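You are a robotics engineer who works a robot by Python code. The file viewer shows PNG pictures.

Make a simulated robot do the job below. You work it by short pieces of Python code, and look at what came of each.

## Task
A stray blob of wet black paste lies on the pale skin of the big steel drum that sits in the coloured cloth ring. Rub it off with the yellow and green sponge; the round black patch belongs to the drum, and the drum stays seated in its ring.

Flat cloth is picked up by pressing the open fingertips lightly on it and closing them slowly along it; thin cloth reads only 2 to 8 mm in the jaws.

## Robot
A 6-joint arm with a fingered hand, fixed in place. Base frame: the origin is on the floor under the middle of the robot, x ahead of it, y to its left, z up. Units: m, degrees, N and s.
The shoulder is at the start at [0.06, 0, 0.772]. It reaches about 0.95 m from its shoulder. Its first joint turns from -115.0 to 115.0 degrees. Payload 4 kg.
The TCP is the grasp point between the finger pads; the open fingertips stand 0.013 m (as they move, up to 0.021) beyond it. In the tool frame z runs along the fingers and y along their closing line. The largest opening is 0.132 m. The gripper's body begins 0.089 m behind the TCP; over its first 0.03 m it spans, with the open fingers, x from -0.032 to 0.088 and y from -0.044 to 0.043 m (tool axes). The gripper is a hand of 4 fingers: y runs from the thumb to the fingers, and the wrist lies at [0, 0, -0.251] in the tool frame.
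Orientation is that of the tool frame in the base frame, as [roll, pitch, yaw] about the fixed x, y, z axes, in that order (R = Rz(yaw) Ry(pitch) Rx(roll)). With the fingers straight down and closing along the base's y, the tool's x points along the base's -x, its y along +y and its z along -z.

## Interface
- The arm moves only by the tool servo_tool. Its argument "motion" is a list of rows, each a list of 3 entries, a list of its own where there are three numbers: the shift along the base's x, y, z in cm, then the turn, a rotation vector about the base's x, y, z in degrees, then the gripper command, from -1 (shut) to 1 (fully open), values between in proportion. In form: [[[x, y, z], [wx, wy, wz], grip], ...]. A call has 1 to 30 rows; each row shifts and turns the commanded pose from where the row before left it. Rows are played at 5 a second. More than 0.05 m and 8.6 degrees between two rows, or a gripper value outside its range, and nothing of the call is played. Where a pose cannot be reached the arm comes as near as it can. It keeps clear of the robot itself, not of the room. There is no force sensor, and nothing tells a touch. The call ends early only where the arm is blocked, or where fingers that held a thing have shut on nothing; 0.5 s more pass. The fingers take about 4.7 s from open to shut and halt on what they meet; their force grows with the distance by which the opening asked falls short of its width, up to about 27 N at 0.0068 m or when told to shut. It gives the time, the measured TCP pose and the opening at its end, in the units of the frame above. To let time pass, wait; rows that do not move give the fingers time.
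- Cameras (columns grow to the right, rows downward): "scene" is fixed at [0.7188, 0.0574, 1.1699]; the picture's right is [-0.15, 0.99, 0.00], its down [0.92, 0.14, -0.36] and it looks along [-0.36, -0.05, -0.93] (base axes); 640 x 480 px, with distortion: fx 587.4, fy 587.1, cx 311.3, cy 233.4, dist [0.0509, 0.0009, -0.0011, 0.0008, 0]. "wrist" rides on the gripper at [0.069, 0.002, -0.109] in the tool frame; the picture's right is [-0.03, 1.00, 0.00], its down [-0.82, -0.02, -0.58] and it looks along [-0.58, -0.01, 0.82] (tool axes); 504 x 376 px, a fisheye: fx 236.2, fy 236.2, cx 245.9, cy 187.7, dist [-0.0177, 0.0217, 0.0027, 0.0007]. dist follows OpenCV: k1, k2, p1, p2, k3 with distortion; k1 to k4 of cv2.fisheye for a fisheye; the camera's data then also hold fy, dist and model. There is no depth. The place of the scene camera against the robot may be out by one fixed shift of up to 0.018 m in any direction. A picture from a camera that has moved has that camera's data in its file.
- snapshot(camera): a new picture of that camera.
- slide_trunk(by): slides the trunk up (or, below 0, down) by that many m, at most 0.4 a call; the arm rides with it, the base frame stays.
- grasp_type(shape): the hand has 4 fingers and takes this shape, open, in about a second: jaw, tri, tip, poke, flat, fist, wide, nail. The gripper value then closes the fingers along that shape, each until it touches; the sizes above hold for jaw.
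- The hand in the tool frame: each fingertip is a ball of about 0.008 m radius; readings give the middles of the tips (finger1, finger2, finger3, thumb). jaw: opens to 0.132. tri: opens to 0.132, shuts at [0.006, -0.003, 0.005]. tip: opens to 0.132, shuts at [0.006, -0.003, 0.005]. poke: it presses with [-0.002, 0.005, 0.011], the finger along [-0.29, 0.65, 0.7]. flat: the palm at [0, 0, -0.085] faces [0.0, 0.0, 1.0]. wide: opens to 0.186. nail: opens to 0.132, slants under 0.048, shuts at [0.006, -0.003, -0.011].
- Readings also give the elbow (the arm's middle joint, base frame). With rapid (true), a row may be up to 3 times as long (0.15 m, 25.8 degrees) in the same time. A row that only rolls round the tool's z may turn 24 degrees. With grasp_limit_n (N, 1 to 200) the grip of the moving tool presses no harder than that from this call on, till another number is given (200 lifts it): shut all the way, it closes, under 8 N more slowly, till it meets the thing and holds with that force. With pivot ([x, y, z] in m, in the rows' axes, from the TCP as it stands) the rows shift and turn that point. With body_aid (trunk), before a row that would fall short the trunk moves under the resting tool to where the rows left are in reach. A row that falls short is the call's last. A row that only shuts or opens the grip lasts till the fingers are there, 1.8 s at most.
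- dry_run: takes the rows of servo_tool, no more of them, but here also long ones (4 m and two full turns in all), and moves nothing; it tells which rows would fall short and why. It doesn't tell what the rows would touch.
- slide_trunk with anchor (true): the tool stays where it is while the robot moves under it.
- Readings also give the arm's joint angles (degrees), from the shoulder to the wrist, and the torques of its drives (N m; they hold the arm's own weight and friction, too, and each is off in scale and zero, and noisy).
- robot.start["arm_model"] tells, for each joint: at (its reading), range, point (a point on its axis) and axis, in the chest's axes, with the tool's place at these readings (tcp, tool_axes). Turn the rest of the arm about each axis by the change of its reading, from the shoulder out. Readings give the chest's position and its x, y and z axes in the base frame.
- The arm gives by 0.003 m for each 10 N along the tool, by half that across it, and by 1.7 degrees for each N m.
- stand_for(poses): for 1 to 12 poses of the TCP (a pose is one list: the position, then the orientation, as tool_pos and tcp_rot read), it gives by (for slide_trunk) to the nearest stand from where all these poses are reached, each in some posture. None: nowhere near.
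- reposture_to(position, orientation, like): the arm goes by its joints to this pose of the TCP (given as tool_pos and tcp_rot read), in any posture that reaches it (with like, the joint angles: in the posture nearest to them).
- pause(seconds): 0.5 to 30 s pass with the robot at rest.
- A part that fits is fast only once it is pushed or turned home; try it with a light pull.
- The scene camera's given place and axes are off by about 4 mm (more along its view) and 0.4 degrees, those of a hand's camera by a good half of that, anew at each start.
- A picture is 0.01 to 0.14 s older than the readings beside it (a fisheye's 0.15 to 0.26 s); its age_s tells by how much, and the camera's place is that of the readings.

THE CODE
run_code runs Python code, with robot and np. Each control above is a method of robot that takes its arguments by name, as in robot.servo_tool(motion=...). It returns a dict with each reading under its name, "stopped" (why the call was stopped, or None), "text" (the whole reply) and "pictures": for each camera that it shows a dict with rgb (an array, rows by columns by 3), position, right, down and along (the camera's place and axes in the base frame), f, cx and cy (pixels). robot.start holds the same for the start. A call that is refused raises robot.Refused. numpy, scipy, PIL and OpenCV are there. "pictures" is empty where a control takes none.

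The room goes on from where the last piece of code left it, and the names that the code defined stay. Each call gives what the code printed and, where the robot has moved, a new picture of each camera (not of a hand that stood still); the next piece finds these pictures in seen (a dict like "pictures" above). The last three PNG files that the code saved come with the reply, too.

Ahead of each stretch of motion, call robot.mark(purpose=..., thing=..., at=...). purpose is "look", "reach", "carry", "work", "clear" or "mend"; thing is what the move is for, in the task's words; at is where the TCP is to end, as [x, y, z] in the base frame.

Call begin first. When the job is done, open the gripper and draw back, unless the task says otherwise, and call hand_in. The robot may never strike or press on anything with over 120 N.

Request:
begin()

```text
The code runs in /workdir/runs/start0.
t: 0.0
tool_pos: [0.3894, -0.2855, 0.6055]
tcp_rot: [-179.9, 0.0, -180.0]
opening: 0.132
shape: jaw
fingertips: [[0.0182, 0.0745, 0.0046], [-0.0176, 0.0741, 0.0045], [-0.0182, -0.0738, 0.0052], [0.0174, -0.0737, 0.006]]
joint angles: [40.8, 31.6, 0.0, 113.9, 0.0, 34.5, -130.8]
joint torques: [0.21, -15.61, -1.07, -4.44, -0.13, -0.13, 0.06]
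elbow: [0.2396, -0.1538, 1.0843]
trunk travel left (down, up): [-0.479, 0.511]
chest position: [-0.0004, 0.0001, 0.7712]
chest axes: [[1.0, 0.0, 0.0], [0.0, 1.0, 0.0], [0.0, 0.0, 1.0]]
at 0 s; pictures: scene, wrist
```

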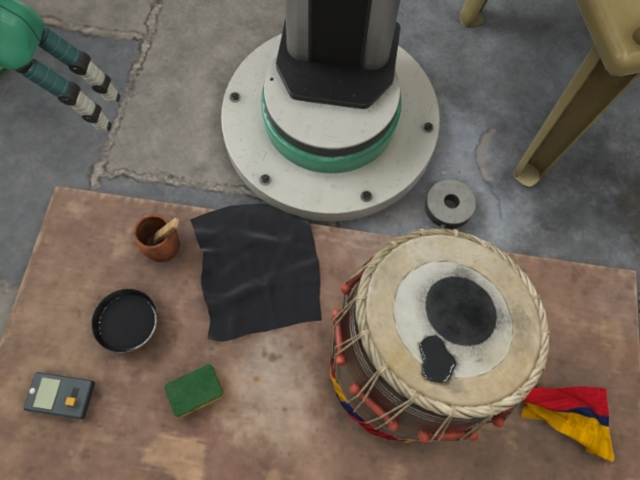

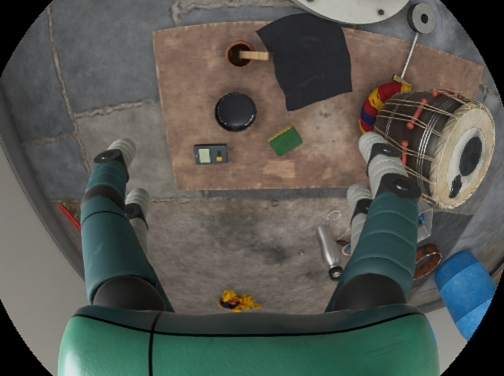

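```python
import cv2
from PIL import Image
S=robot.start
print({k:v for k,v in S.items() if k not in('pictures','text')})
for c,p in S['pictures'].items():
    print(c,{k:v for k,v in p.items() if k!='rgb'})
def up(p,box,s,name):
    im=Image.fromarray(p['rgb'] if isinstance(p,dict) else p).crop(box)
    im=im.resize((int(im.width*s),int(im.height*s)),Image.BICUBIC); im.save(name)
P0=S['pictures']
up(P0['scene'],(310,200,630,470),4,'a.png')
up(P0['wrist'],(344,60,504,230),6,'b.png')
up(P0['scene'],(140,340,250,440),8,'c.png')
```

```text
{'stopped': None, 't': 0.0, 'tool_pos': [0.3894, -0.2855, 0.6055], 'tcp_rot': [-179.9, 0.0, -180.0], 'opening': 0.132, 'shape': 'jaw', 'fingertips': [[0.0182, 0.0745, 0.0046], [-0.0176, 0.0741, 0.0045], [-0.0182, -0.0738, 0.0052], [0.0174, -0.0737, 0.006]], 'joint angles': [40.8, 31.6, 0.0, 113.9, 0.0, 34.5, -130.8], 'joint torques': [0.21, -15.61, -1.07, -4.44, -0.13, -0.13, 0.06], 'elbow': [0.2396, -0.1538, 1.0843], 'trunk travel left (down, up)': [-0.479, 0.511], 'chest position': [-0.0004, 0.0001, 0.7712], 'chest axes': [[1.0, 0.0, 0.0], [0.0, 1.0, 0.0], [0.0, 0.0, 1.0]], 'arm_model': {'at': [40.81, 31.56, 0.0, 113.94, -0.01, 34.5, -130.81], 'range': [[-112.0, 112.0], [-18.0, 155.0], [0.0, 0.0], [2.0, 147.0], [-164.0, 164.0], [-115.0, 115.0], [-172.0, 172.0]], 'point': [[0.06, 0.0, -0.1], [0.06, 0.0, 0.0], [0.1063, -0.04, 0.0996], [0.2385, -0.1541, 0.3127], [0.3029, -0.2098, 0.2546], [0.3904, -0.2853, 0.0864], [0.3904, -0.2853, 0.0164]], 'axis': [[0.0, 0.0, -1.0], [0.6536, 0.7568, 0.0], [0.0, 0.0, 0.0], [0.6536, 0.7568, 0.0], [0.4287, -0.3702, -0.8241], [0.6535, 0.7569, -0.0001], [0.0, -0.0001, -1.0]], 'slides': [False, False, False, False, False, False, False], 'tcp': [0.3904, -0.2853, -0.1649], 'tool_axes': [[-1.0, -0.0001, 0.0],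 [-0.0001, 1.0, -0.0001], [0.0, -0.0001, -1.0]]}}
scene {'position': array([0.7188, 0.0574, 1.1699]), 'right': array([-0.1516,  0.9884,  0.    ]), 'down': array([ 0.9217,  0.1414, -0.3611]), 'along': array([-0.3569, -0.0548, -0.9325]), 'f': 587.4, 'cx': 311.3, 'cy': 233.4, 'fy': 587.1, 'dist': array([ 0.0509,  0.0009, -0.0011,  0.0008,  0.    ]), 'model': 'radial', 'age_s': 0.029}
wrist {'position': array([ 0.3209, -0.2833,  0.7172]), 'right': array([2.400e-02, 9.997e-01, 5.000e-04]), 'down': array([ 0.8165, -0.0199,  0.577 ]), 'along': array([ 0.5768, -0.0134, -0.8168]), 'f': 236.2, 'cx': 245.9, 'cy': 187.7, 'fy': 236.2, 'dist': array([-0.0177,  0.0217,  0.0027,  0.0007]), 'model': 'fisheye', 'age_s': 0.199}
at 0 s; pictures: a.png, b.png, c.png
```

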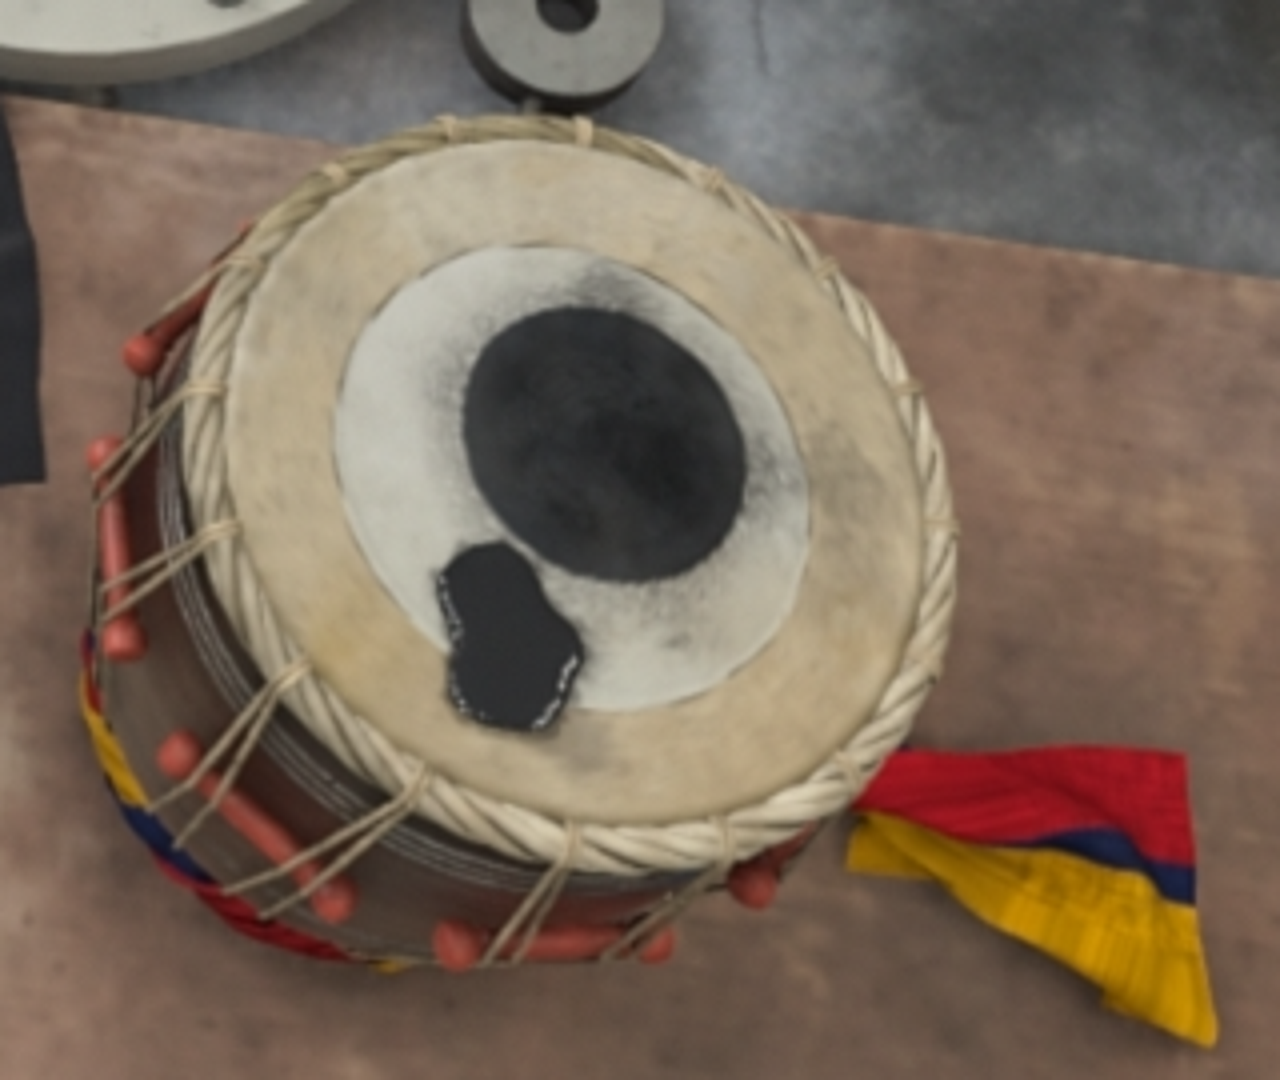

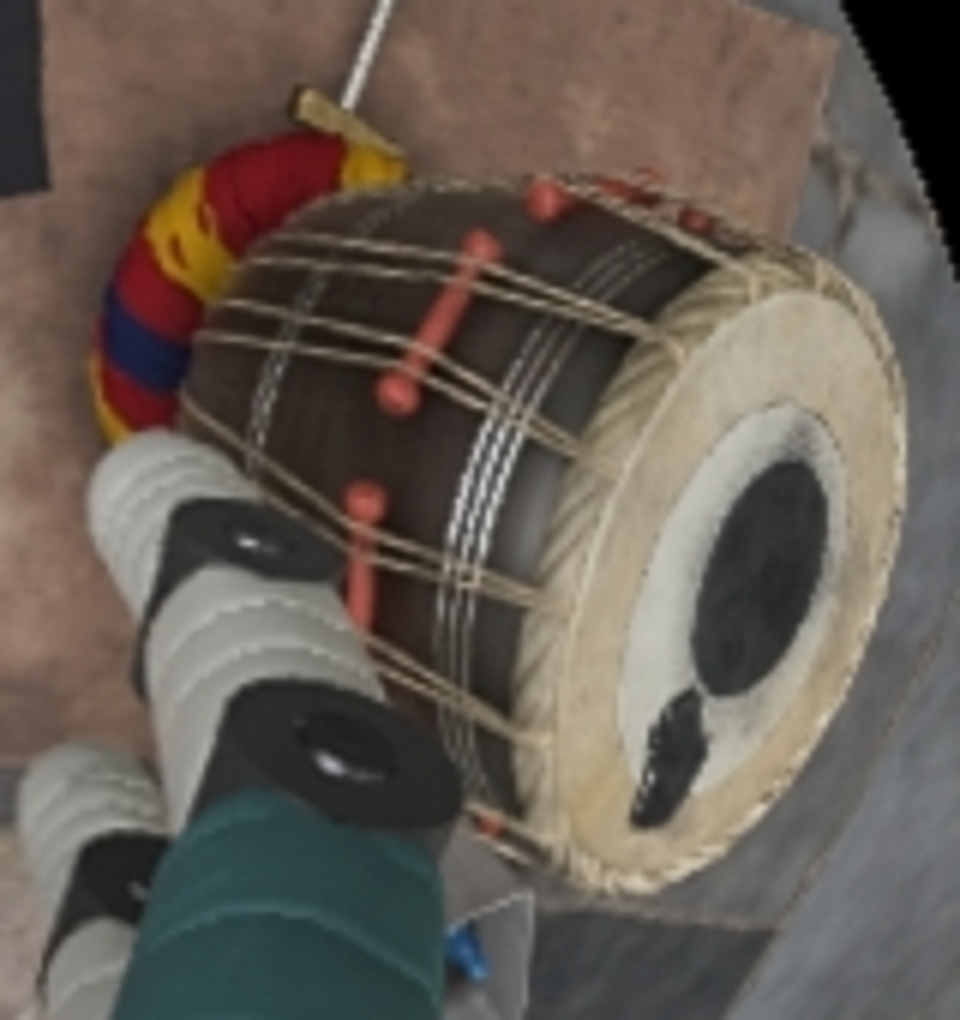

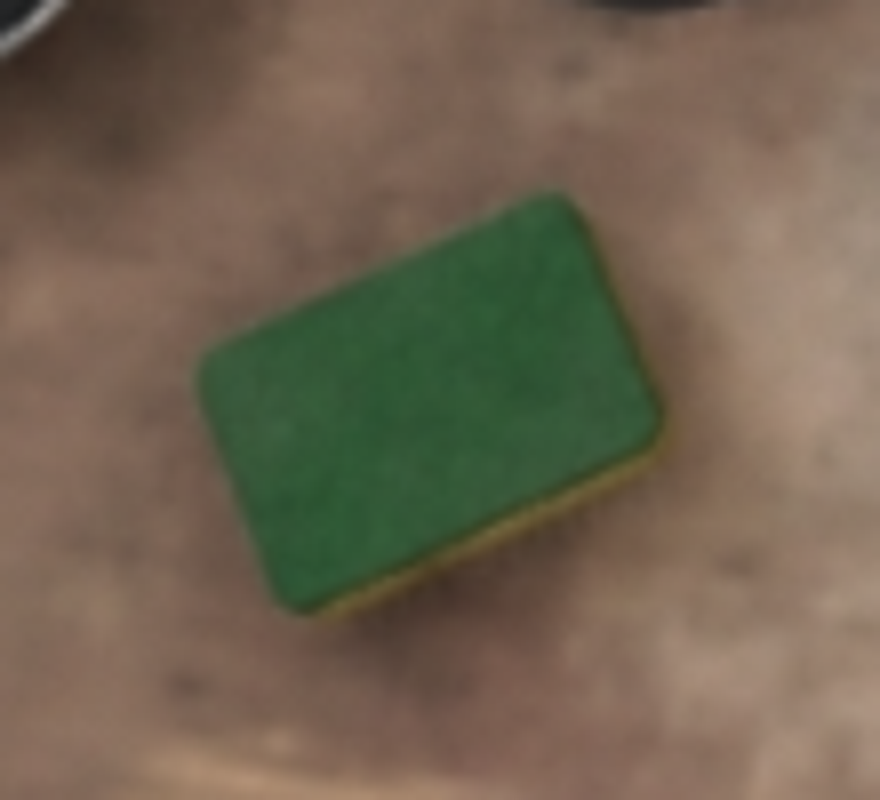

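```python
from scipy.spatial.transform import Rotation as Rot
from scipy.optimize import least_squares
def KD(p):
    return np.array([[p['f'],0,p['cx']],[0,p['fy'],p['cy']],[0,0,1.]]),np.array(p['dist'],float)
def Rc(p):
    M=np.array([p['right'],p['down'],p['along']]).T
    u,s,vt=np.linalg.svd(M); return u@vt
def rays(p,uv):
    uv=np.array(uv,float).reshape(-1,1,2);K,D=KD(p)
    if p['model']=='fisheye': n=cv2.fisheye.undistortPoints(uv,K,D)
    else: n=cv2.undistortPoints(uv,K,D)
    n=n.reshape(-1,2); d=np.c_[n,np.ones(len(n))]@Rc(p).T
    return d/np.linalg.norm(d,axis=1)[:,None]
def proj(p,X):
    X=np.array(X,float).reshape(-1,3);K,D=KD(p)
    Xc=(X-p['position'])@Rc(p)
    if p['model']=='fisheye': uv,_=cv2.fisheye.projectPoints(Xc.reshape(-1,1,3),np.zeros(3),np.zeros(3),K,D)
    else: uv,_=cv2.projectPoints(Xc.reshape(-1,1,3),np.zeros(3),np.zeros(3),K,D)
    return uv.reshape(-1,2)
def onplane(p,uv,p0,n=(0,0,1)):
    if np.isscalar(p0): p0=np.array([0,0,p0])
    n=np.array(n,float);d=rays(p,uv);t=((p0-p['position'])@n)/(d@n)
    return p['position']+d*t[:,None]
def tri(obs):
    A=np.zeros((3,3));b=np.zeros(3)
    for p,uv in obs:
        d=rays(p,uv)[0];M=np.eye(3)-np.outer(d,d);A+=M;b+=M@p['position']
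    X=np.linalg.solve(A,b)
    return X,[np.linalg.norm(np.cross(X-p['position'],rays(p,uv)[0])) for p,uv in obs]
def unz(box,s,uv): 
    uv=np.array(uv,float); return (uv+0.5)/s-0.5+np.array(box[:2])
np.set_printoptions(precision=4,suppress=True)
sc,wr=P0['scene'],P0['wrist']
up(wr,(255,115,315,165),14,'a.png')
up(wr,(140,0,380,200),5,'b.png')
up(sc,(0,170,340,480),3,'c.png')
print('patch',tri([(sc,unz((310,200),4,(604,443))),(wr,unz((344,60),6,(762,578)))]))
print('blob',tri([(sc,unz((310,200),4,(508,640))),(wr,unz((344,60),6,(670,762)))]))
print('sponge',tri([(sc,unz((140,340),8,(430,403))),(wr,(285.5,141))]))
print('mat corner',tri([(sc,(56,186)),(wr,(153,31))]))
```

```text
patch (array([0.4909, 0.2342, 0.3693]), [np.float64(0.003624715024532498), np.float64(0.003624715024532592)])
blob (array([0.5667, 0.2037, 0.3848]), [np.float64(0.0036158954823859394), np.float64(0.0036158954823859593)])
sponge (array([ 0.6251, -0.1719,  0.0443]), [np.float64(0.007163626662969978), np.float64(0.007163626662969976)])
mat corner (array([ 0.2625, -0.5454,  0.0473]), [np.float64(0.008153846395352883), np.float64(0.008153846395352797)])
at 0 s; pictures: a.png, b.png, c.png
```

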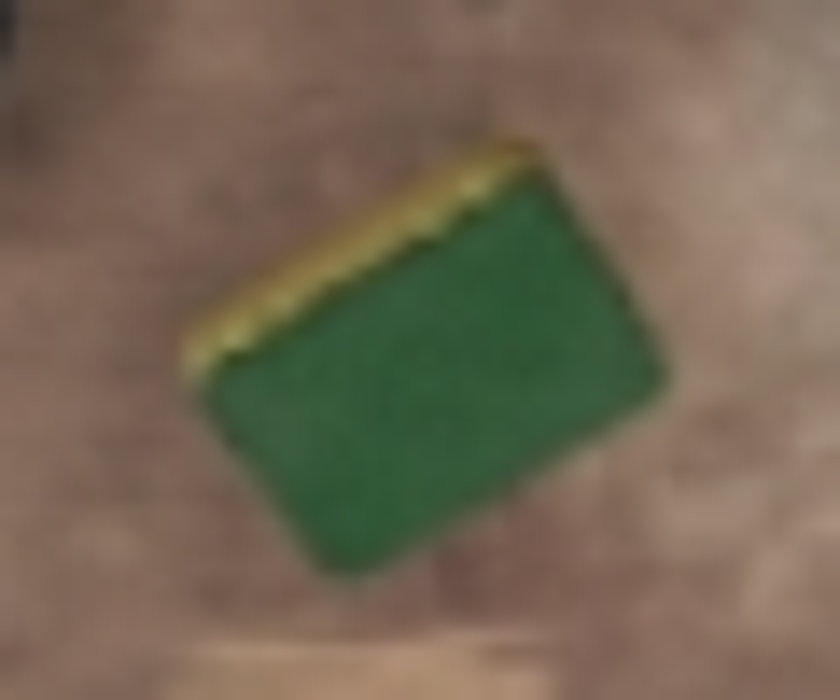

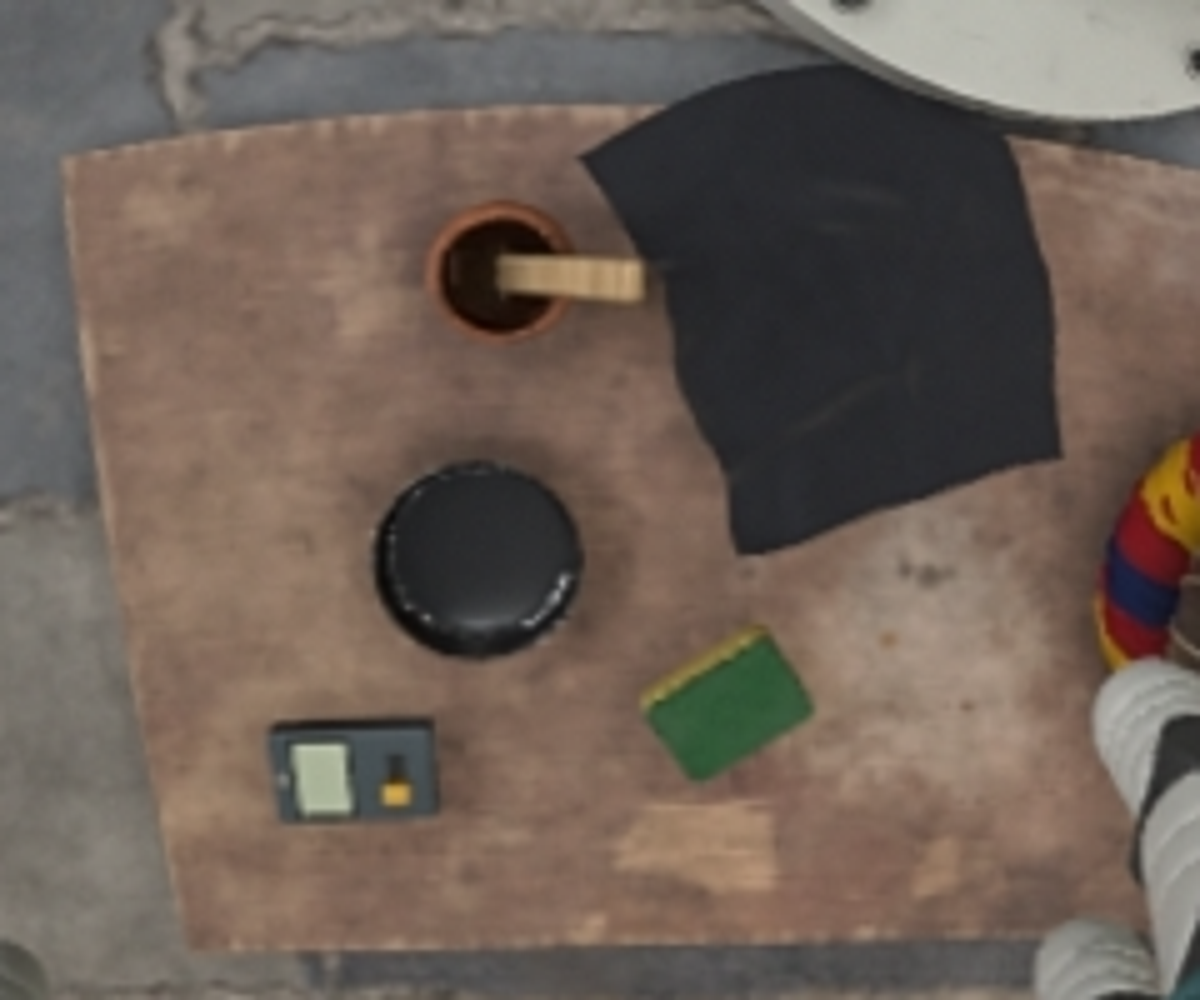

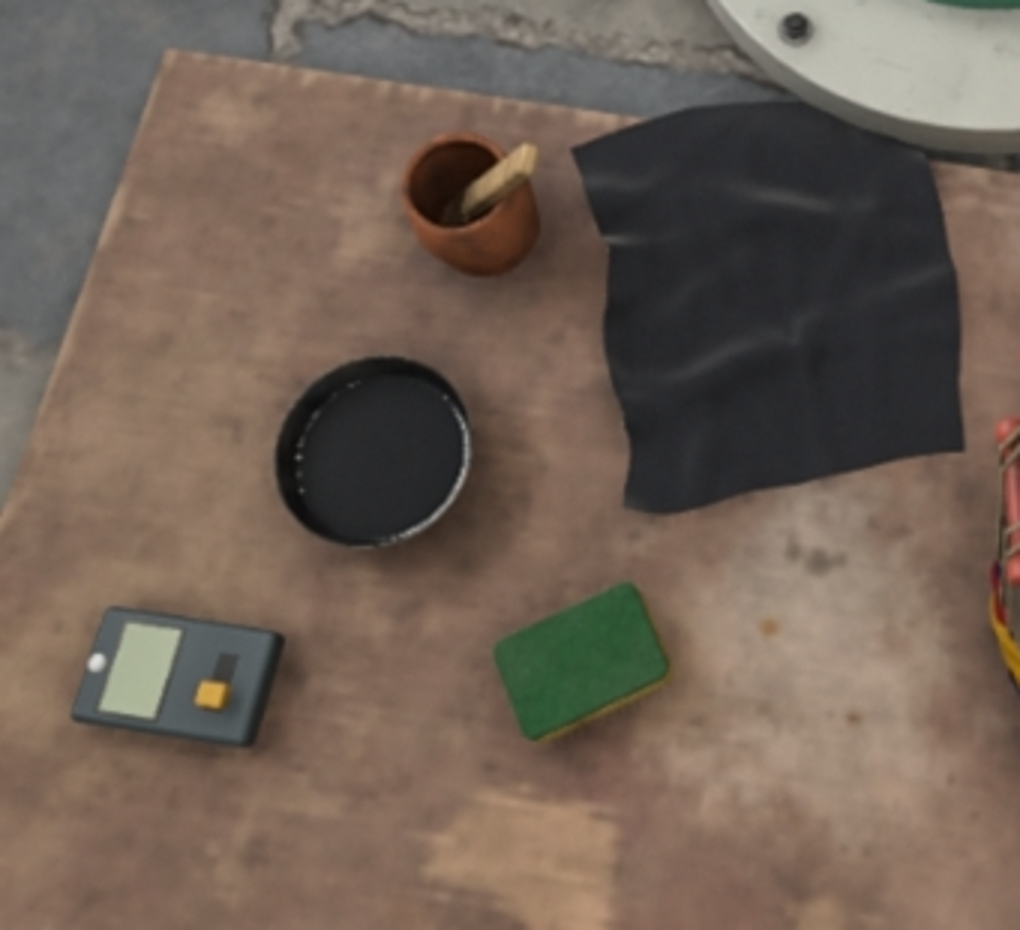

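```python
def Rt(r): return Rot.from_euler('xyz',r['tcp_rot'],degrees=True).as_matrix()
tips=np.array(S['tool_pos'])+np.array(S['fingertips'])@Rt(S).T
print(tips,proj(sc,tips),proj(wr,tips))
up(sc,(60,50,140,150),10,'a.png')
up(sc,(210,30,490,240),4,'b.png')
up(wr,(80,110,430,260),4,'c.png')
for z in (0.02,0.04,0.06):
    B=onplane(sc,[(235,97),(265,179),(366,196),(428,127)],z)
    r=least_squares(lambda q:np.hypot(B[:,0]-q[0],B[:,1]-q[1])-q[2],[0,0,.2]);print(z,B,r.x,r.fun)
```

```text
[[ 0.3712 -0.211   0.6008]
 [ 0.407  -0.2114  0.6009]
 [ 0.4076 -0.3593  0.6004]
 [ 0.372  -0.3592  0.5996]] [[123.4001  98.2322]
 [114.5812 125.3071]
 [-16.2599 107.3188]
 [ -4.961   81.1737]] [[370.8787 140.8115]
 [357.7304 190.3541]
 [135.7456 195.0433]
 [121.5097 146.7475]]
0.02 [[-0.0269 -0.2344  0.02  ]
 [ 0.1685 -0.129   0.02  ]
 [ 0.1756  0.093   0.02  ]
 [-0.0145  0.2101  0.02  ]] [-0.0205 -0.0121  0.2223] [ 0.0001 -0.0001  0.0001 -0.0001]
0.04 [[-0.0139 -0.2293  0.04  ]
 [ 0.178  -0.1257  0.04  ]
 [ 0.185   0.0924  0.04  ]
 [-0.0018  0.2074  0.04  ]] [-0.0076 -0.0109  0.2185] [ 0.0001 -0.0001  0.0001 -0.0001]
0.06 [[-0.0009 -0.2242  0.06  ]
 [ 0.1876 -0.1225  0.06  ]
 [ 0.1945  0.0918  0.06  ]
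 [ 0.011   0.2048  0.06  ]] [ 0.0052 -0.0097  0.2146] [ 0.0001 -0.0001  0.0001 -0.0001]
at 0 s; pictures: a.png, b.png, c.png
```

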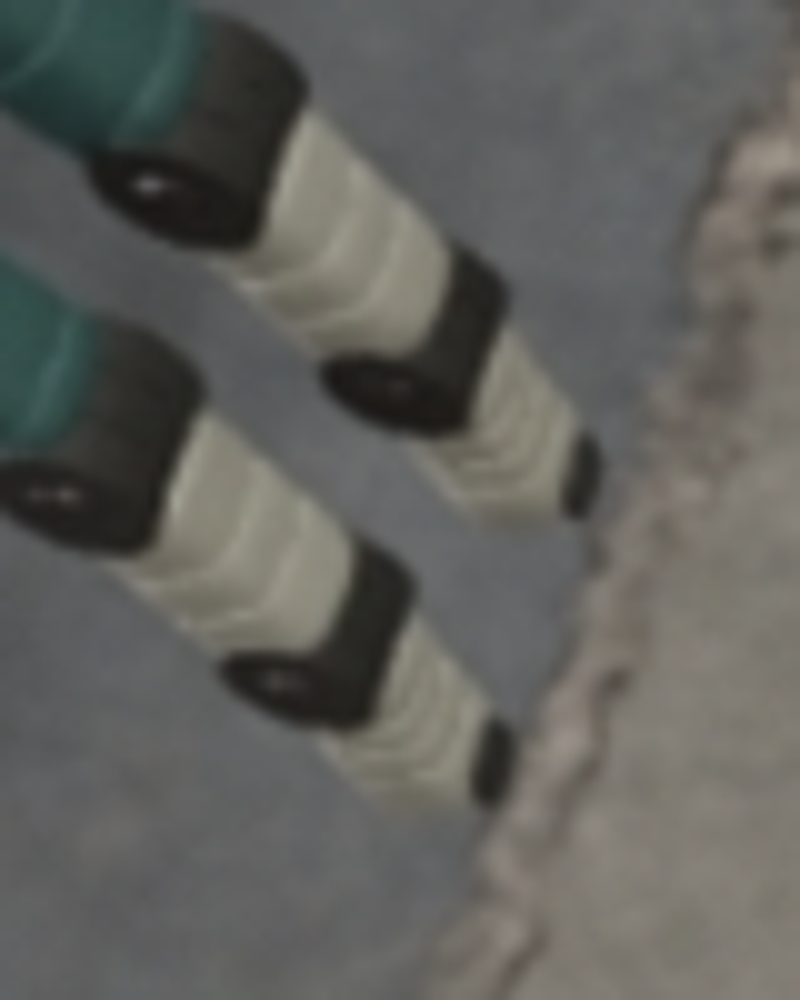

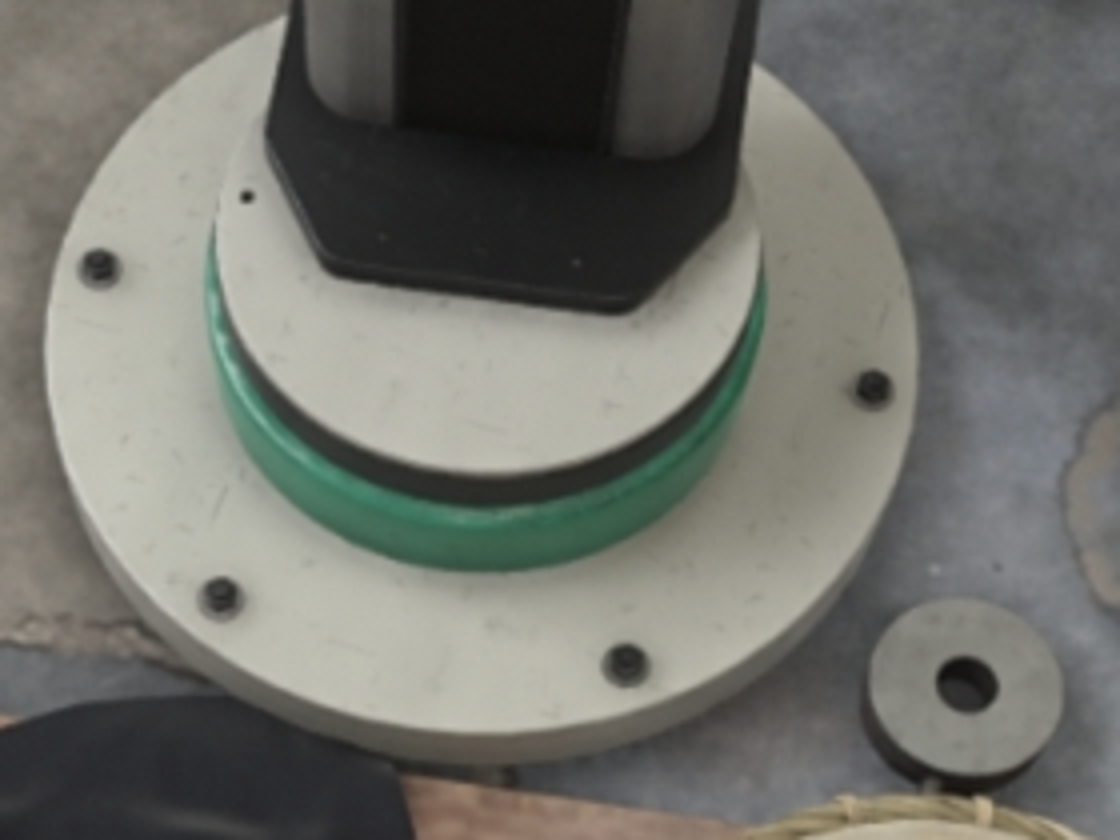

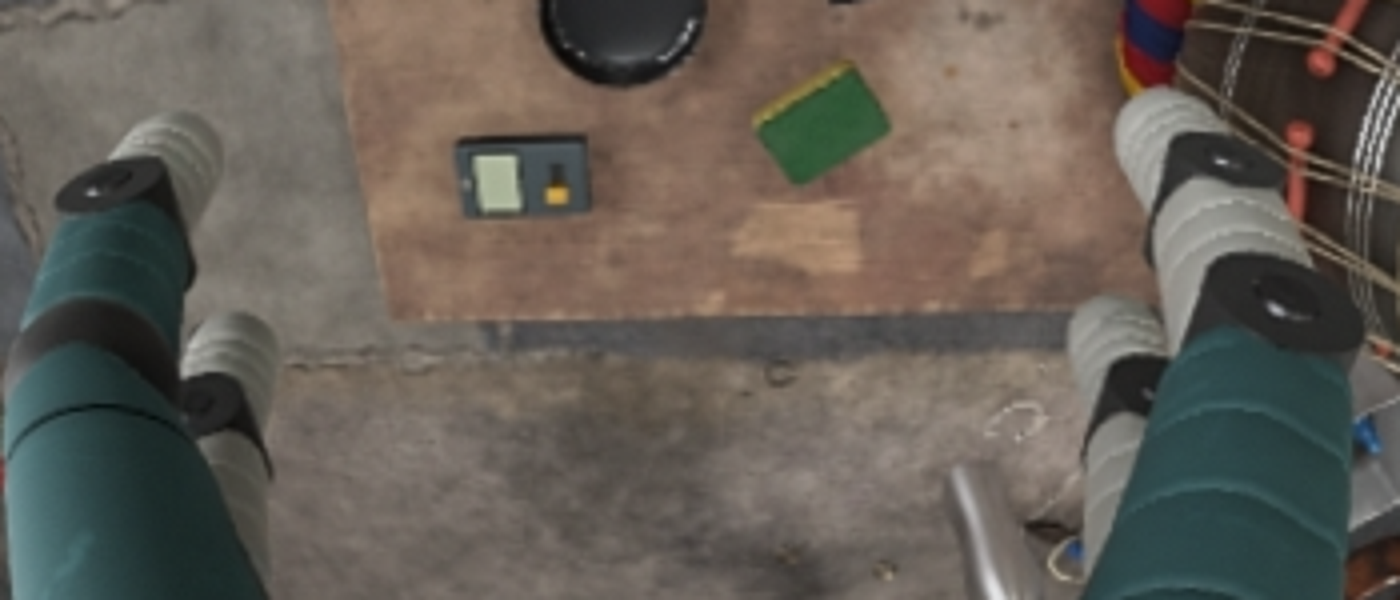

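```python
bs=(0,170);bw=(140,0)
pairs={
'matc':(unz(bs,3,(166,51)),unz(bw,5,(62,157))),
'cl1':(unz(bs,3,(572,150)),unz(bw,5,(580,157))),
'cl2':(unz(bs,3,(624,506)),unz(bw,5,(736,554))),
'cl3':(unz(bs,3,(964,451)),unz(bw,5,(1062,457))),
'dot1':(unz(bs,3,(769,627)),unz(bw,5,(888,638))),
'dot2':(unz(bs,3,(854,717)),unz(bw,5,(967,706))),
'dot3':(unz(bs,3,(822,560)),unz(bw,5,(930,573))),
'knob':(unz(bs,3,(211,693)),unz(bw,5,(397,794))),
'lcd':(unz(bs,3,(141,670)),unz(bw,5,(322,779))),
'sponge':(unz((140,340),8,(430,403)),unz((255,115),14,(436,378))),
'patch':(unz((310,200),4,(604,443)),unz((344,60),6,(763,578))),
'blob':(unz((310,200),4,(510,640)),unz((344,60),6,(670,762))),
'peg1':(unz((310,200),4,(122,638)),unz((344,60),6,(398,395))),
'peg2':(unz((310,200),4,(178,755)),unz((344,60),6,(366,500))),
'peg3':(unz((310,200),4,(143,354)),unz((344,60),6,(546,200))),
'peg4':(unz((310,200),4,(106,455)),unz((344,60),6,(482,248))),
}
def adj(p,dp,dr):
    q=dict(p);R=Rot.from_rotvec(np.radians(dr)).as_matrix()@Rc(p)
    q['position']=p['position']+dp;q['right'],q['down'],q['along']=R.T;return q
bolts=unz((210,30),4,[(100,268),(221,597),(626,665),(873,389)])
def res(x):
    s=adj(sc,x[:3],x[3:6]);w=adj(wr,x[6:9],x[9:12]);r=[]
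    for k,(a,b) in pairs.items():
        X,_=tri([(s,a),(w,b)]);r+=list((proj(s,X)[0]-a)/0.6)+list((proj(w,X)[0]-b)/0.4)
    ang=np.radians([-90,-30,30,90]);B=np.c_[x[12]*np.cos(ang),x[12]*np.sin(ang),np.ones(4)*x[13]]
    r+=list((proj(s,B)-bolts).ravel()/0.5)
    r+=list((proj(s,tips[:2])-np.array([(113.3,96.5),(104.3,125)])).ravel()/1.5)
    r+=list(x[:3]/0.01)+list(x[3:6]/0.3)+list(x[6:9]/0.002)+list(x[9:12]/0.2)
    return np.array(r)
f=least_squares(res,np.r_[np.zeros(12),.22,.04],x_scale=[.01]*3+[.3]*3+[.002]*3+[.2]*3+[.01,.01]);print(f.x,np.sqrt(np.mean(f.fun**2)))
sc1=adj(sc,f.x[:3],f.x[3:6]);wr1=adj(wr,f.x[6:9],f.x[9:12])
for k,(a,b) in pairs.items(): print(k,tri([(sc1,a),(wr1,b)]))
```

```text
[ 0.0091  0.0445  0.0322 -0.8774  0.5412  1.2268  0.0242 -0.0022 -0.0168
  0.4319 -0.5882  0.2062  0.2168  0.092 ] 10.397095652098445
matc (array([ 0.304 , -0.4933,  0.1605]), [np.float64(0.005521435832560738), np.float64(0.005521435832560796)])
cl1 (array([ 0.3124, -0.2486,  0.0917]), [np.float64(0.011636283359437146), np.float64(0.011636283359437212)])
cl2 (array([ 0.5366, -0.1617,  0.0573]), [np.float64(0.008935718198438958), np.float64(0.008935718198438811)])
cl3 (array([0.465 , 0.0469, 0.0343]), [np.float64(0.016405453633049412), np.float64(0.016405453633049464)])
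dot1 (array([ 0.5948, -0.0564,  0.0324]), [np.float64(0.010822578543915091), np.float64(0.010822578543915133)])
dot2 (array([0.6412, 0.0071, 0.0275]), [np.float64(0.012582297977420128), np.float64(0.012582297977420002)])
dot3 (array([ 0.5488, -0.0323,  0.0327]), [np.float64(0.013267994155953892), np.float64(0.013267994155954033)])
knob (array([ 0.6873, -0.371 ,  0.0742]), [np.float64(0.00265973003732911), np.float64(0.002659730037329116)])
lcd (array([ 0.6801, -0.4193,  0.0666]), [np.float64(0.0046143463972300874), np.float64(0.004614346397230092)])
sponge (array([ 0.635 , -0.1623,  0.0614]), [np.float64(0.0064487491197415415), np.float64(0.006448749119741453)])
patch (array([0.4994, 0.2559, 0.361 ]), [np.float64(0.0209880145974768), np.float64(0.020988014597476855)])
blob (array([0.5772, 0.2258, 0.3753]), [np.float64(0.02045493527677494), np.float64(0.020454935276774732)])
peg1 (array([0.5312, 0.1198, 0.2138]), [np.float64(0.02635761508198018), np.float64(0.026357615081980163)])
peg2 (array([0.582 , 0.1452, 0.1908]), [np.float64(0.014289345251224297), np.float64(0.014289345251224252)])
peg3 (array([0.4261, 0.1077, 0.2848]), [np.float64(0.02771040472531731), np.float64(0.02771040472531727)])
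peg4 (array([0.4586, 0.1023, 0.2585]), [np.float64(0.03343359287735614), np.float64(0.03343359287735616)])
at 0 s; pictures: none, as the robot has not moved
```

```python
for k in ['peg1','peg2','peg3','peg4']: pairs.pop(k)
f=least_squares(res,np.r_[np.zeros(12),.22,.04],x_scale=[.01]*3+[.3]*3+[.002]*3+[.2]*3+[.01,.01]);print(f.x,np.sqrt(np.mean(f.fun**2)))
sc1=adj(sc,f.x[:3],f.x[3:6]);wr1=adj(wr,f.x[6:9],f.x[9:12])
for k,(a,b) in pairs.items(): X,e=tri([(sc1,a),(wr1,b)]);print(k,X,round(e[0],4))
```

```text
[-0.0072  0.0058 -0.0007  0.7626 -0.106   0.7492 -0.0017  0.0006  0.0011
 -0.0002  0.1071  0.437   0.2149  0.0567] 0.7312153149912319
matc [ 0.2528 -0.5621 -0.0052] 0.0009
cl1 [ 0.2821 -0.2546  0.0044] 0.0003
cl2 [ 0.5252 -0.1593  0.0136] 0.0002
cl3 [0.4498 0.0545 0.0038] 0.0
dot1 [ 0.5837 -0.0515  0.0009] 0.0002
dot2 [0.63   0.0123 0.003 ] 0.0006
dot3 [ 0.5365 -0.0265 -0.0001] 0.0007
knob [ 0.681  -0.3767  0.0347] 0.0
lcd [ 0.6742 -0.4279  0.0229] 0.0002
sponge [ 0.6259 -0.1602  0.0284] 0.0004
patch [0.4845 0.247  0.3654] 0.0002
blob [0.5615 0.2171 0.3806] 0.0006
at 0 s; pictures: none, as the robot has not moved
```

```python
in_s=unz((310,200),4,[(336,420),(348,355),(385,300),(440,262),(520,244),(600,255),(680,293),(750,360),(795,440),(811,520),(797,600),(755,660),(690,700),(620,712),(420,630),(375,565),(345,490)])
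out_s=unz((310,200),4,[(226,400),(240,310),(290,232),(370,172),(450,146),(520,138),(620,156),(720,205),(810,290),(880,390),(918,500),(920,580),(895,670),(840,745),(750,803),(640,825),(520,808),(410,755),(320,670),(260,560),(233,470)])
pat_s=unz((310,200),4,[(463,420),(478,360),(520,320),(580,306),(650,323),(710,372),(742,435),(745,490),(720,545),(675,575),(620,582),(555,565),(500,520),(472,470)])
in_w=unz((344,60),6,[(790,402),(825,425),(846,490),(840,570),(810,660),(765,735),(715,785),(630,760),(620,700),(632,610),(668,520),(720,445),(755,415)])
out_w=unz((344,60),6,[(805,290),(860,320),(895,400),(900,500),(875,610),(825,715),(750,810),(680,860),(630,873),(585,850),(560,780),(560,690),(585,560),(635,445),(700,350),(755,305)])
pat_w=unz((344,60),6,[(798,459),(822,478),(831,525),(820,590),(790,650),(755,687),(725,697),(700,680),(693,630),(705,570),(735,508),(770,470)])
def nrm(a,b): n=np.array([a,b,1.]);return n/np.linalg.norm(n)
def planefit(sets,x0):
    def r(x):
        n=nrm(x[1],x[2]);p0=np.array([.5,.24,x[0]]);out=[]
        for i,L in enumerate(sets):
            cx,cy,rad=x[3+3*i:6+3*i];c=np.array([cx,cy,x[0]-(n[0]*(cx-.5)+n[1]*(cy-.24))/n[2]])
            for p,uv in L: out+=list(np.linalg.norm(onplane(p,uv,p0,n)-c,axis=1)-rad)
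        return np.array(out)
    return least_squares(r,x0,x_scale=0.01)
g=planefit([[(sc1,in_s),(wr1,in_w)],[(sc1,out_s),(wr1,out_w)],[(sc1,pat_s),(wr1,pat_w)]],[.37,0,0,.5,.24,.08,.5,.24,.12,.5,.24,.05])
print(g.x,np.std(g.fun));n=nrm(*g.x[1:3]);p0=np.array([.5,.24,g.x[0]]);print(n,np.degrees(np.arccos(n[2])))
blob_s=unz((310,200),4,[(438,580),(460,550),(500,541),(528,562),(550,605),(578,635),(584,660),(568,700),(545,730),(500,728),(465,718),(447,690),(450,650),(442,615)])
Bl=onplane(sc1,blob_s,p0,n);print(Bl)
spc=unz((140,340),8,[(190,362),(565,182),(672,432),(288,624)])
C=onplane(sc1,spc,0.031);print(C,np.linalg.norm(C-np.roll(C,1,0),axis=1),C.mean(0))
e=(C[1]-C[0]+C[2]-C[3]);print(np.degrees(np.arctan2(e[1],e[0])))
C=onplane(wr1,unz((255,115),14,[(195,382),(535,168),(678,385),(338,592)]),0.031);print(C,np.linalg.norm(C-np.roll(C,1,0),axis=1),C.mean(0))
e=(C[1]-C[0]+C[2]-C[3]);print(np.degrees(np.arctan2(e[1],e[0])))
```

```text
[ 0.3701 -0.1333  0.1125  0.4962  0.2352  0.0834  0.4925  0.2364  0.1234
  0.4846  0.247   0.0509] 0.00134380753647548
[-0.1313  0.1108  0.9851] 9.894327413527138
[[0.5454 0.192  0.3815]
 [0.5336 0.1987 0.3792]
 [0.5278 0.2121 0.3769]
 [0.5332 0.2221 0.3765]
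 [0.5465 0.2303 0.3774]
 [0.5548 0.2403 0.3774]
 [0.5628 0.2426 0.3782]
 [0.5771 0.2379 0.3806]
 [0.5884 0.2307 0.3829]
 [0.5905 0.2159 0.3849]
 [0.5895 0.2042 0.386 ]
 [0.5815 0.1976 0.3857]
 [0.5682 0.1977 0.3839]
 [0.557  0.1942 0.3828]]
[[ 0.6263 -0.2173  0.031 ]
 [ 0.5716 -0.1406  0.031 ]
 [ 0.6236 -0.1029  0.031 ]
 [ 0.6793 -0.1802  0.031 ]] [0.0647 0.0942 0.0642 0.0953] [ 0.6252 -0.1603  0.031 ]
125.62710782957045
[[ 0.6257 -0.2157  0.031 ]
 [ 0.5727 -0.1409  0.031 ]
 [ 0.6255 -0.1032  0.031 ]
 [ 0.68   -0.1802  0.031 ]] [0.0649 0.0917 0.0649 0.0943] [ 0.626 -0.16   0.031]
125.29585168415008
at 0 s; pictures: none, as the robot has not moved
```

```python
def Rdown(ydeg,n=(0,0,1)):
    z=-np.array(n,float);z/=np.linalg.norm(z);y=np.array([np.cos(np.radians(ydeg)),np.sin(np.radians(ydeg)),0]);y-=z*(y@z);y/=np.linalg.norm(y)
    return np.c_[np.cross(y,z),y,z]
def eul(R): return list(Rot.from_matrix(R).as_euler('xyz',degrees=True))
Rg=Rdown(35.5)
poses=[[.626,-.16,.025]+eul(Rg),[.626,-.16,.25]+eul(Rg),[.6,0,.47]+eul(Rg),[.56,.22,.41]+eul(Rdown(35.5,n)),[.56,.22,.41]+eul(Rdown(90,n)),[.56,.22,.5]+eul(Rdown(90,n))]
print(robot.stand_for(poses=poses)['text'])
AM=S['arm_model']
def fk(q,chest):
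    T=np.eye(4);axs=[];pts=[]
    for i in range(7):
        a=np.array(AM['axis'][i]);p=np.array(AM['point'][i])
        axs.append(T[:3,:3]@a);pts.append(T[:3,:3]@p+T[:3,3]+chest)
        R=Rot.from_rotvec(a*np.radians(q[i]-AM['at'][i])).as_matrix();M=np.eye(4);M[:3,:3]=R;M[:3,3]=p-R@p;T=T@M
    return T[:3,:3]@AM['tcp']+T[:3,3]+chest,T[:3,:3]@np.array(AM['tool_axes']).T,np.array(axs),np.array(pts)
def ik(p,R,chest,q0=None):
    q0=np.array(AM['at'] if q0 is None else q0,float)
    def r(q):
        a,b,_,_=fk(q,chest);return np.r_[a-p,0.2*Rot.from_matrix(b@R.T).as_rotvec(),q[2]]
    s=least_squares(r,q0);return s.x,np.abs(s.fun).max()
for h in (0.57,0.52):
    for P in poses: print(h,P[:3],ik(np.array(P[:3]),Rot.from_euler('xyz',P[3:],degrees=True).as_matrix(),np.array([0,0,h])))
```

```text
by: -0.2
0.57 [0.626, -0.16, 0.025] (array([ 15.785 ,  94.711 ,   0.    ,  50.2909,  -0.0023,  35.0019,
       -51.2856]), np.float64(3.120315117399741e-11))
0.57 [0.626, -0.16, 0.25] (array([ 15.785 ,  64.0031,   0.    ,  76.016 ,  -0.0021,  39.9845,
       -51.2859]), np.float64(8.831645151863299e-07))
0.57 [0.6, 0, 0.47] (array([  0.0003,  37.8486,  -0.    ,  85.4515,  -0.0017,  56.7035,
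       -35.5019]), np.float64(9.221374397405668e-07))
0.57 [0.56, 0.22, 0.41] (array([ -27.9669,   41.395 ,   -0.    ,   92.268 ,  166.5831,  -43.4116,
       -178.2033]), np.float64(2.331076442985136e-10))
0.57 [0.56, 0.22, 0.41] (array([-27.9565,  41.3984,  -0.    ,  92.2457, -13.4142,  43.4313,
       -52.0958]), np.float64(1.6174332301024999e-09))
0.57 [0.56, 0.22, 0.5] (array([-27.9562,  34.5889,   0.    ,  86.3156, -11.1066,  55.8851,
       -55.6388]), np.float64(8.777370187340594e-07))
0.52 [0.626, -0.16, 0.025] (array([ 15.785 ,  86.5836,  -0.    ,  59.9076,  -0.0024,  33.5125,
       -51.2855]), np.float64(5.559409899102974e-08))
0.52 [0.626, -0.16, 0.25] (array([ 15.785 ,  58.6788,  -0.    ,  77.1909,  -0.0019,  44.1339,
       -51.2861]), np.float64(3.5433750456004276e-07))
0.52 [0.6, 0, 0.47] (array([  0.0002,  34.8833,  -0.    ,  80.9317,  -0.0016,  64.1884,
       -35.5021]), np.float64(1.209587985329108e-11))
0.52 [0.56, 0.22, 0.41] (array([-27.9578,  37.3127,   0.    ,  89.4688, -11.994 ,  50.1268,
        -0.2918]), np.float64(8.106130612687651e-07))
0.52 [0.56, 0.22, 0.41] (array([-27.9563,  37.3137,   0.    ,  89.4662, -11.9937,  50.1282,
       -54.1664]), np.float64(4.309864349221861e-07))
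0.52 [0.56, 0.22, 0.5] (array([-27.9562,  31.9547,  -0.    ,  81.139 , -10.26  ,  63.5609,
       -57.3141]), np.float64(1.034890217965767e-08))
at 0 s; pictures: scene, wrist
```

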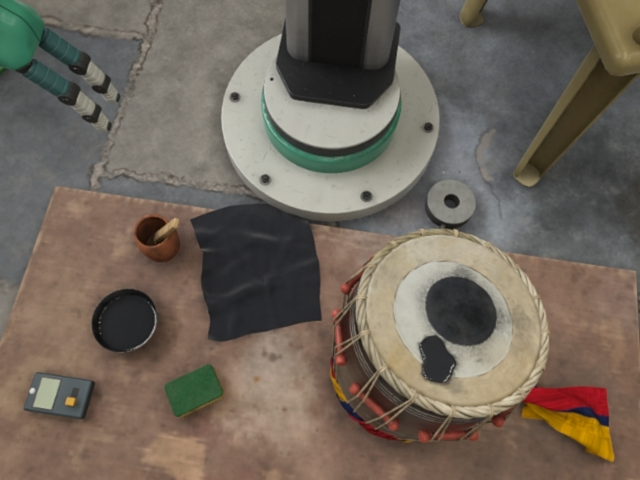

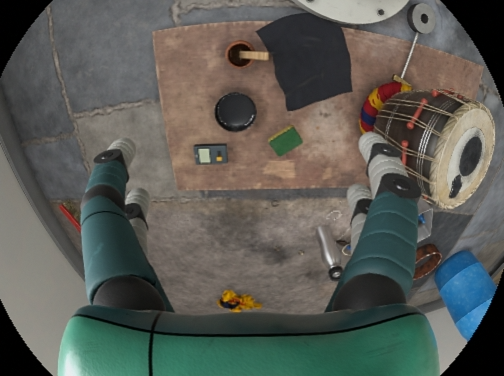

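```python
robot.mark(purpose="reach",thing="yellow and green sponge",at=[0.626,-0.160,0.035])
last=robot.slide_trunk(by=-0.21);print(last['text'])
LOG=[('start',S),('trunk',last)]
```

```text
t: 2.9
tool_pos: [0.3905, -0.2853, 0.398]
tcp_rot: [-179.9, 0.0, -180.0]
opening: 0.132
shape: jaw
fingertips: [[0.0182, 0.0745, 0.0046], [-0.0176, 0.0741, 0.0045], [-0.0182, -0.0738, 0.0052], [0.0174, -0.0737, 0.006]]
joint angles: [40.8, 31.4, 0.0, 113.9, 0.0, 34.7, -130.8]
joint torques: [0.14, -16.29, -1.27, -4.68, -0.19, -0.09, 0.13]
elbow: [0.2374, -0.154, 0.8747]
trunk travel left (down, up): [-0.269, 0.721]
chest position: [-0.0017, 0.0009, 0.5621]
chest axes: [[1.0, 0.0, -0.0001], [0.0, 1.0, 0.0], [0.0001, 0.0, 1.0]]
at 3 s; pictures: scene, wrist
```

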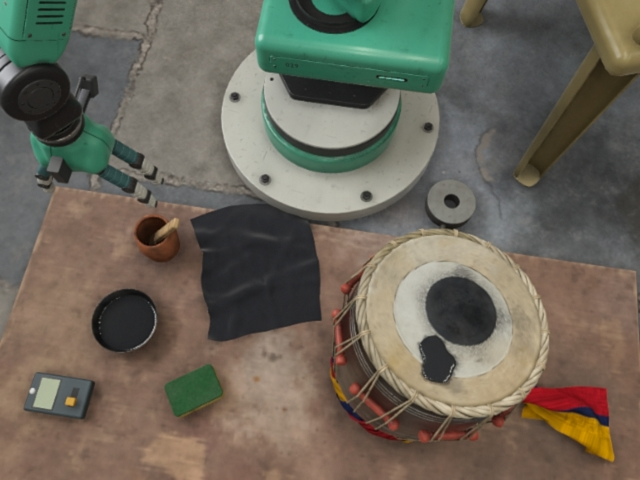

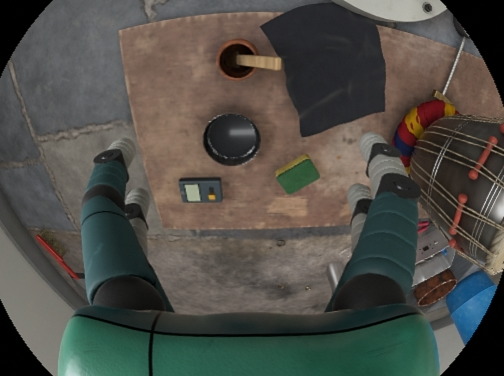

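```python
P1=dict(seen)
cmd={'p':np.array(last['tool_pos']),'R':Rt(last),'g':1.0}
def g_of(w): return float(np.clip(2*w/0.132-1,-1,1))
def rows_from(ps,Rs,gs):
    rows=[];p=cmd['p'];R=cmd['R']
    for a,b,c in zip(ps,Rs,gs):
        rows.append([[float(v) for v in (a-p)*100],[float(v) for v in np.degrees(Rot.from_matrix(b@R.T).as_rotvec())],float(c)]);p=a;R=b
    return rows
def play(ps,Rs,gs,**kw):
    global last
    last=robot.servo_tool(motion=rows_from(ps,Rs,gs),**kw)
    cmd.update(p=np.array(ps[-1]),R=Rs[-1],g=gs[-1]);LOG.append((dict(cmd),last))
    return last
def path(p,R=None,g=None,N=10,ctrl=[]):
    R=cmd['R'] if R is None else R;g=cmd['g'] if g is None else g
    u=np.arange(1,N+1)/N;s=0.5-0.5*np.cos(np.pi*u)
    P=[cmd['p']]+[np.array(c,float) for c in ctrl]+[np.array(p,float)]
    def bez(t):
        Q=P
        while len(Q)>1: Q=[(1-t)*a+t*b for a,b in zip(Q[:-1],Q[1:])]
        return Q[0]
    rv=Rot.from_matrix(R@cmd['R'].T).as_rotvec()
    return [bez(t) for t in s],[Rot.from_rotvec(rv*t).as_matrix()@cmd['R'] for t in s],[cmd['g']+(g-cmd['g'])*t for t in u]
robot.mark(purpose="reach",thing="yellow and green sponge",at=[0.626,-0.160,0.035])
r=play(*path([.626,-.160,.095],Rg,g_of(0.095),N=18,ctrl=[[.626,-.16,.28]]));print(r['text'])
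```

```text
t: 6.8
tool_pos: [0.6258, -0.1596, 0.0935]
tcp_rot: [-179.9, -0.1, 125.6]
opening: 0.092
shape: jaw
fingertips: [[0.0185, 0.0547, 0.0057], [-0.019, 0.0554, 0.0052], [-0.0186, -0.0548, 0.0045], [0.0181, -0.0552, 0.0043]]
joint angles: [15.7, 82.7, 0.0, 63.8, 0.0, 33.6, -51.3]
joint torques: [0.01, -23.33, -1.23, -4.4, -0.01, -0.14, 0.09]
elbow: [0.4352, -0.106, 0.5737]
joints allow a turn about the tool's z of: [220.0, -120.0]
trunk travel left (down, up): [-0.269, 0.721]
chest position: [0.0003, 0.0003, 0.5627]
chest axes: [[1.0, 0.0, -0.0001], [0.0, 1.0, 0.0], [0.0001, 0.0, 1.0]]
at 7 s; pictures: scene, wrist
```

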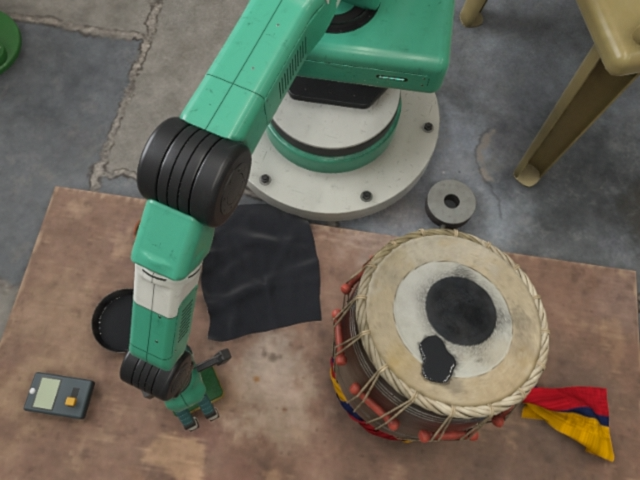

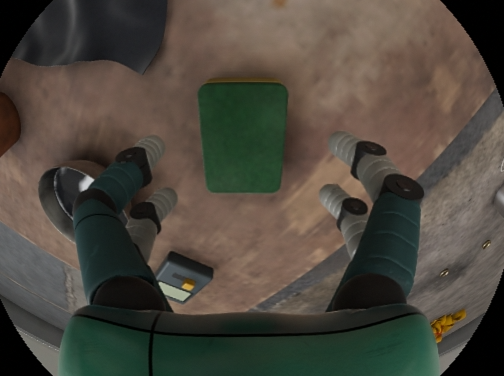

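```python
P2=dict(seen)
up(P2['wrist'],(185,65,305,205),8,'a.png')
up(P1['wrist'],(265,145,330,205),14,'b.png')
up(P1['wrist'],(240,0,420,230),5,'c.png')
```

```text
at 7 s; pictures: a.png, b.png, c.png
```

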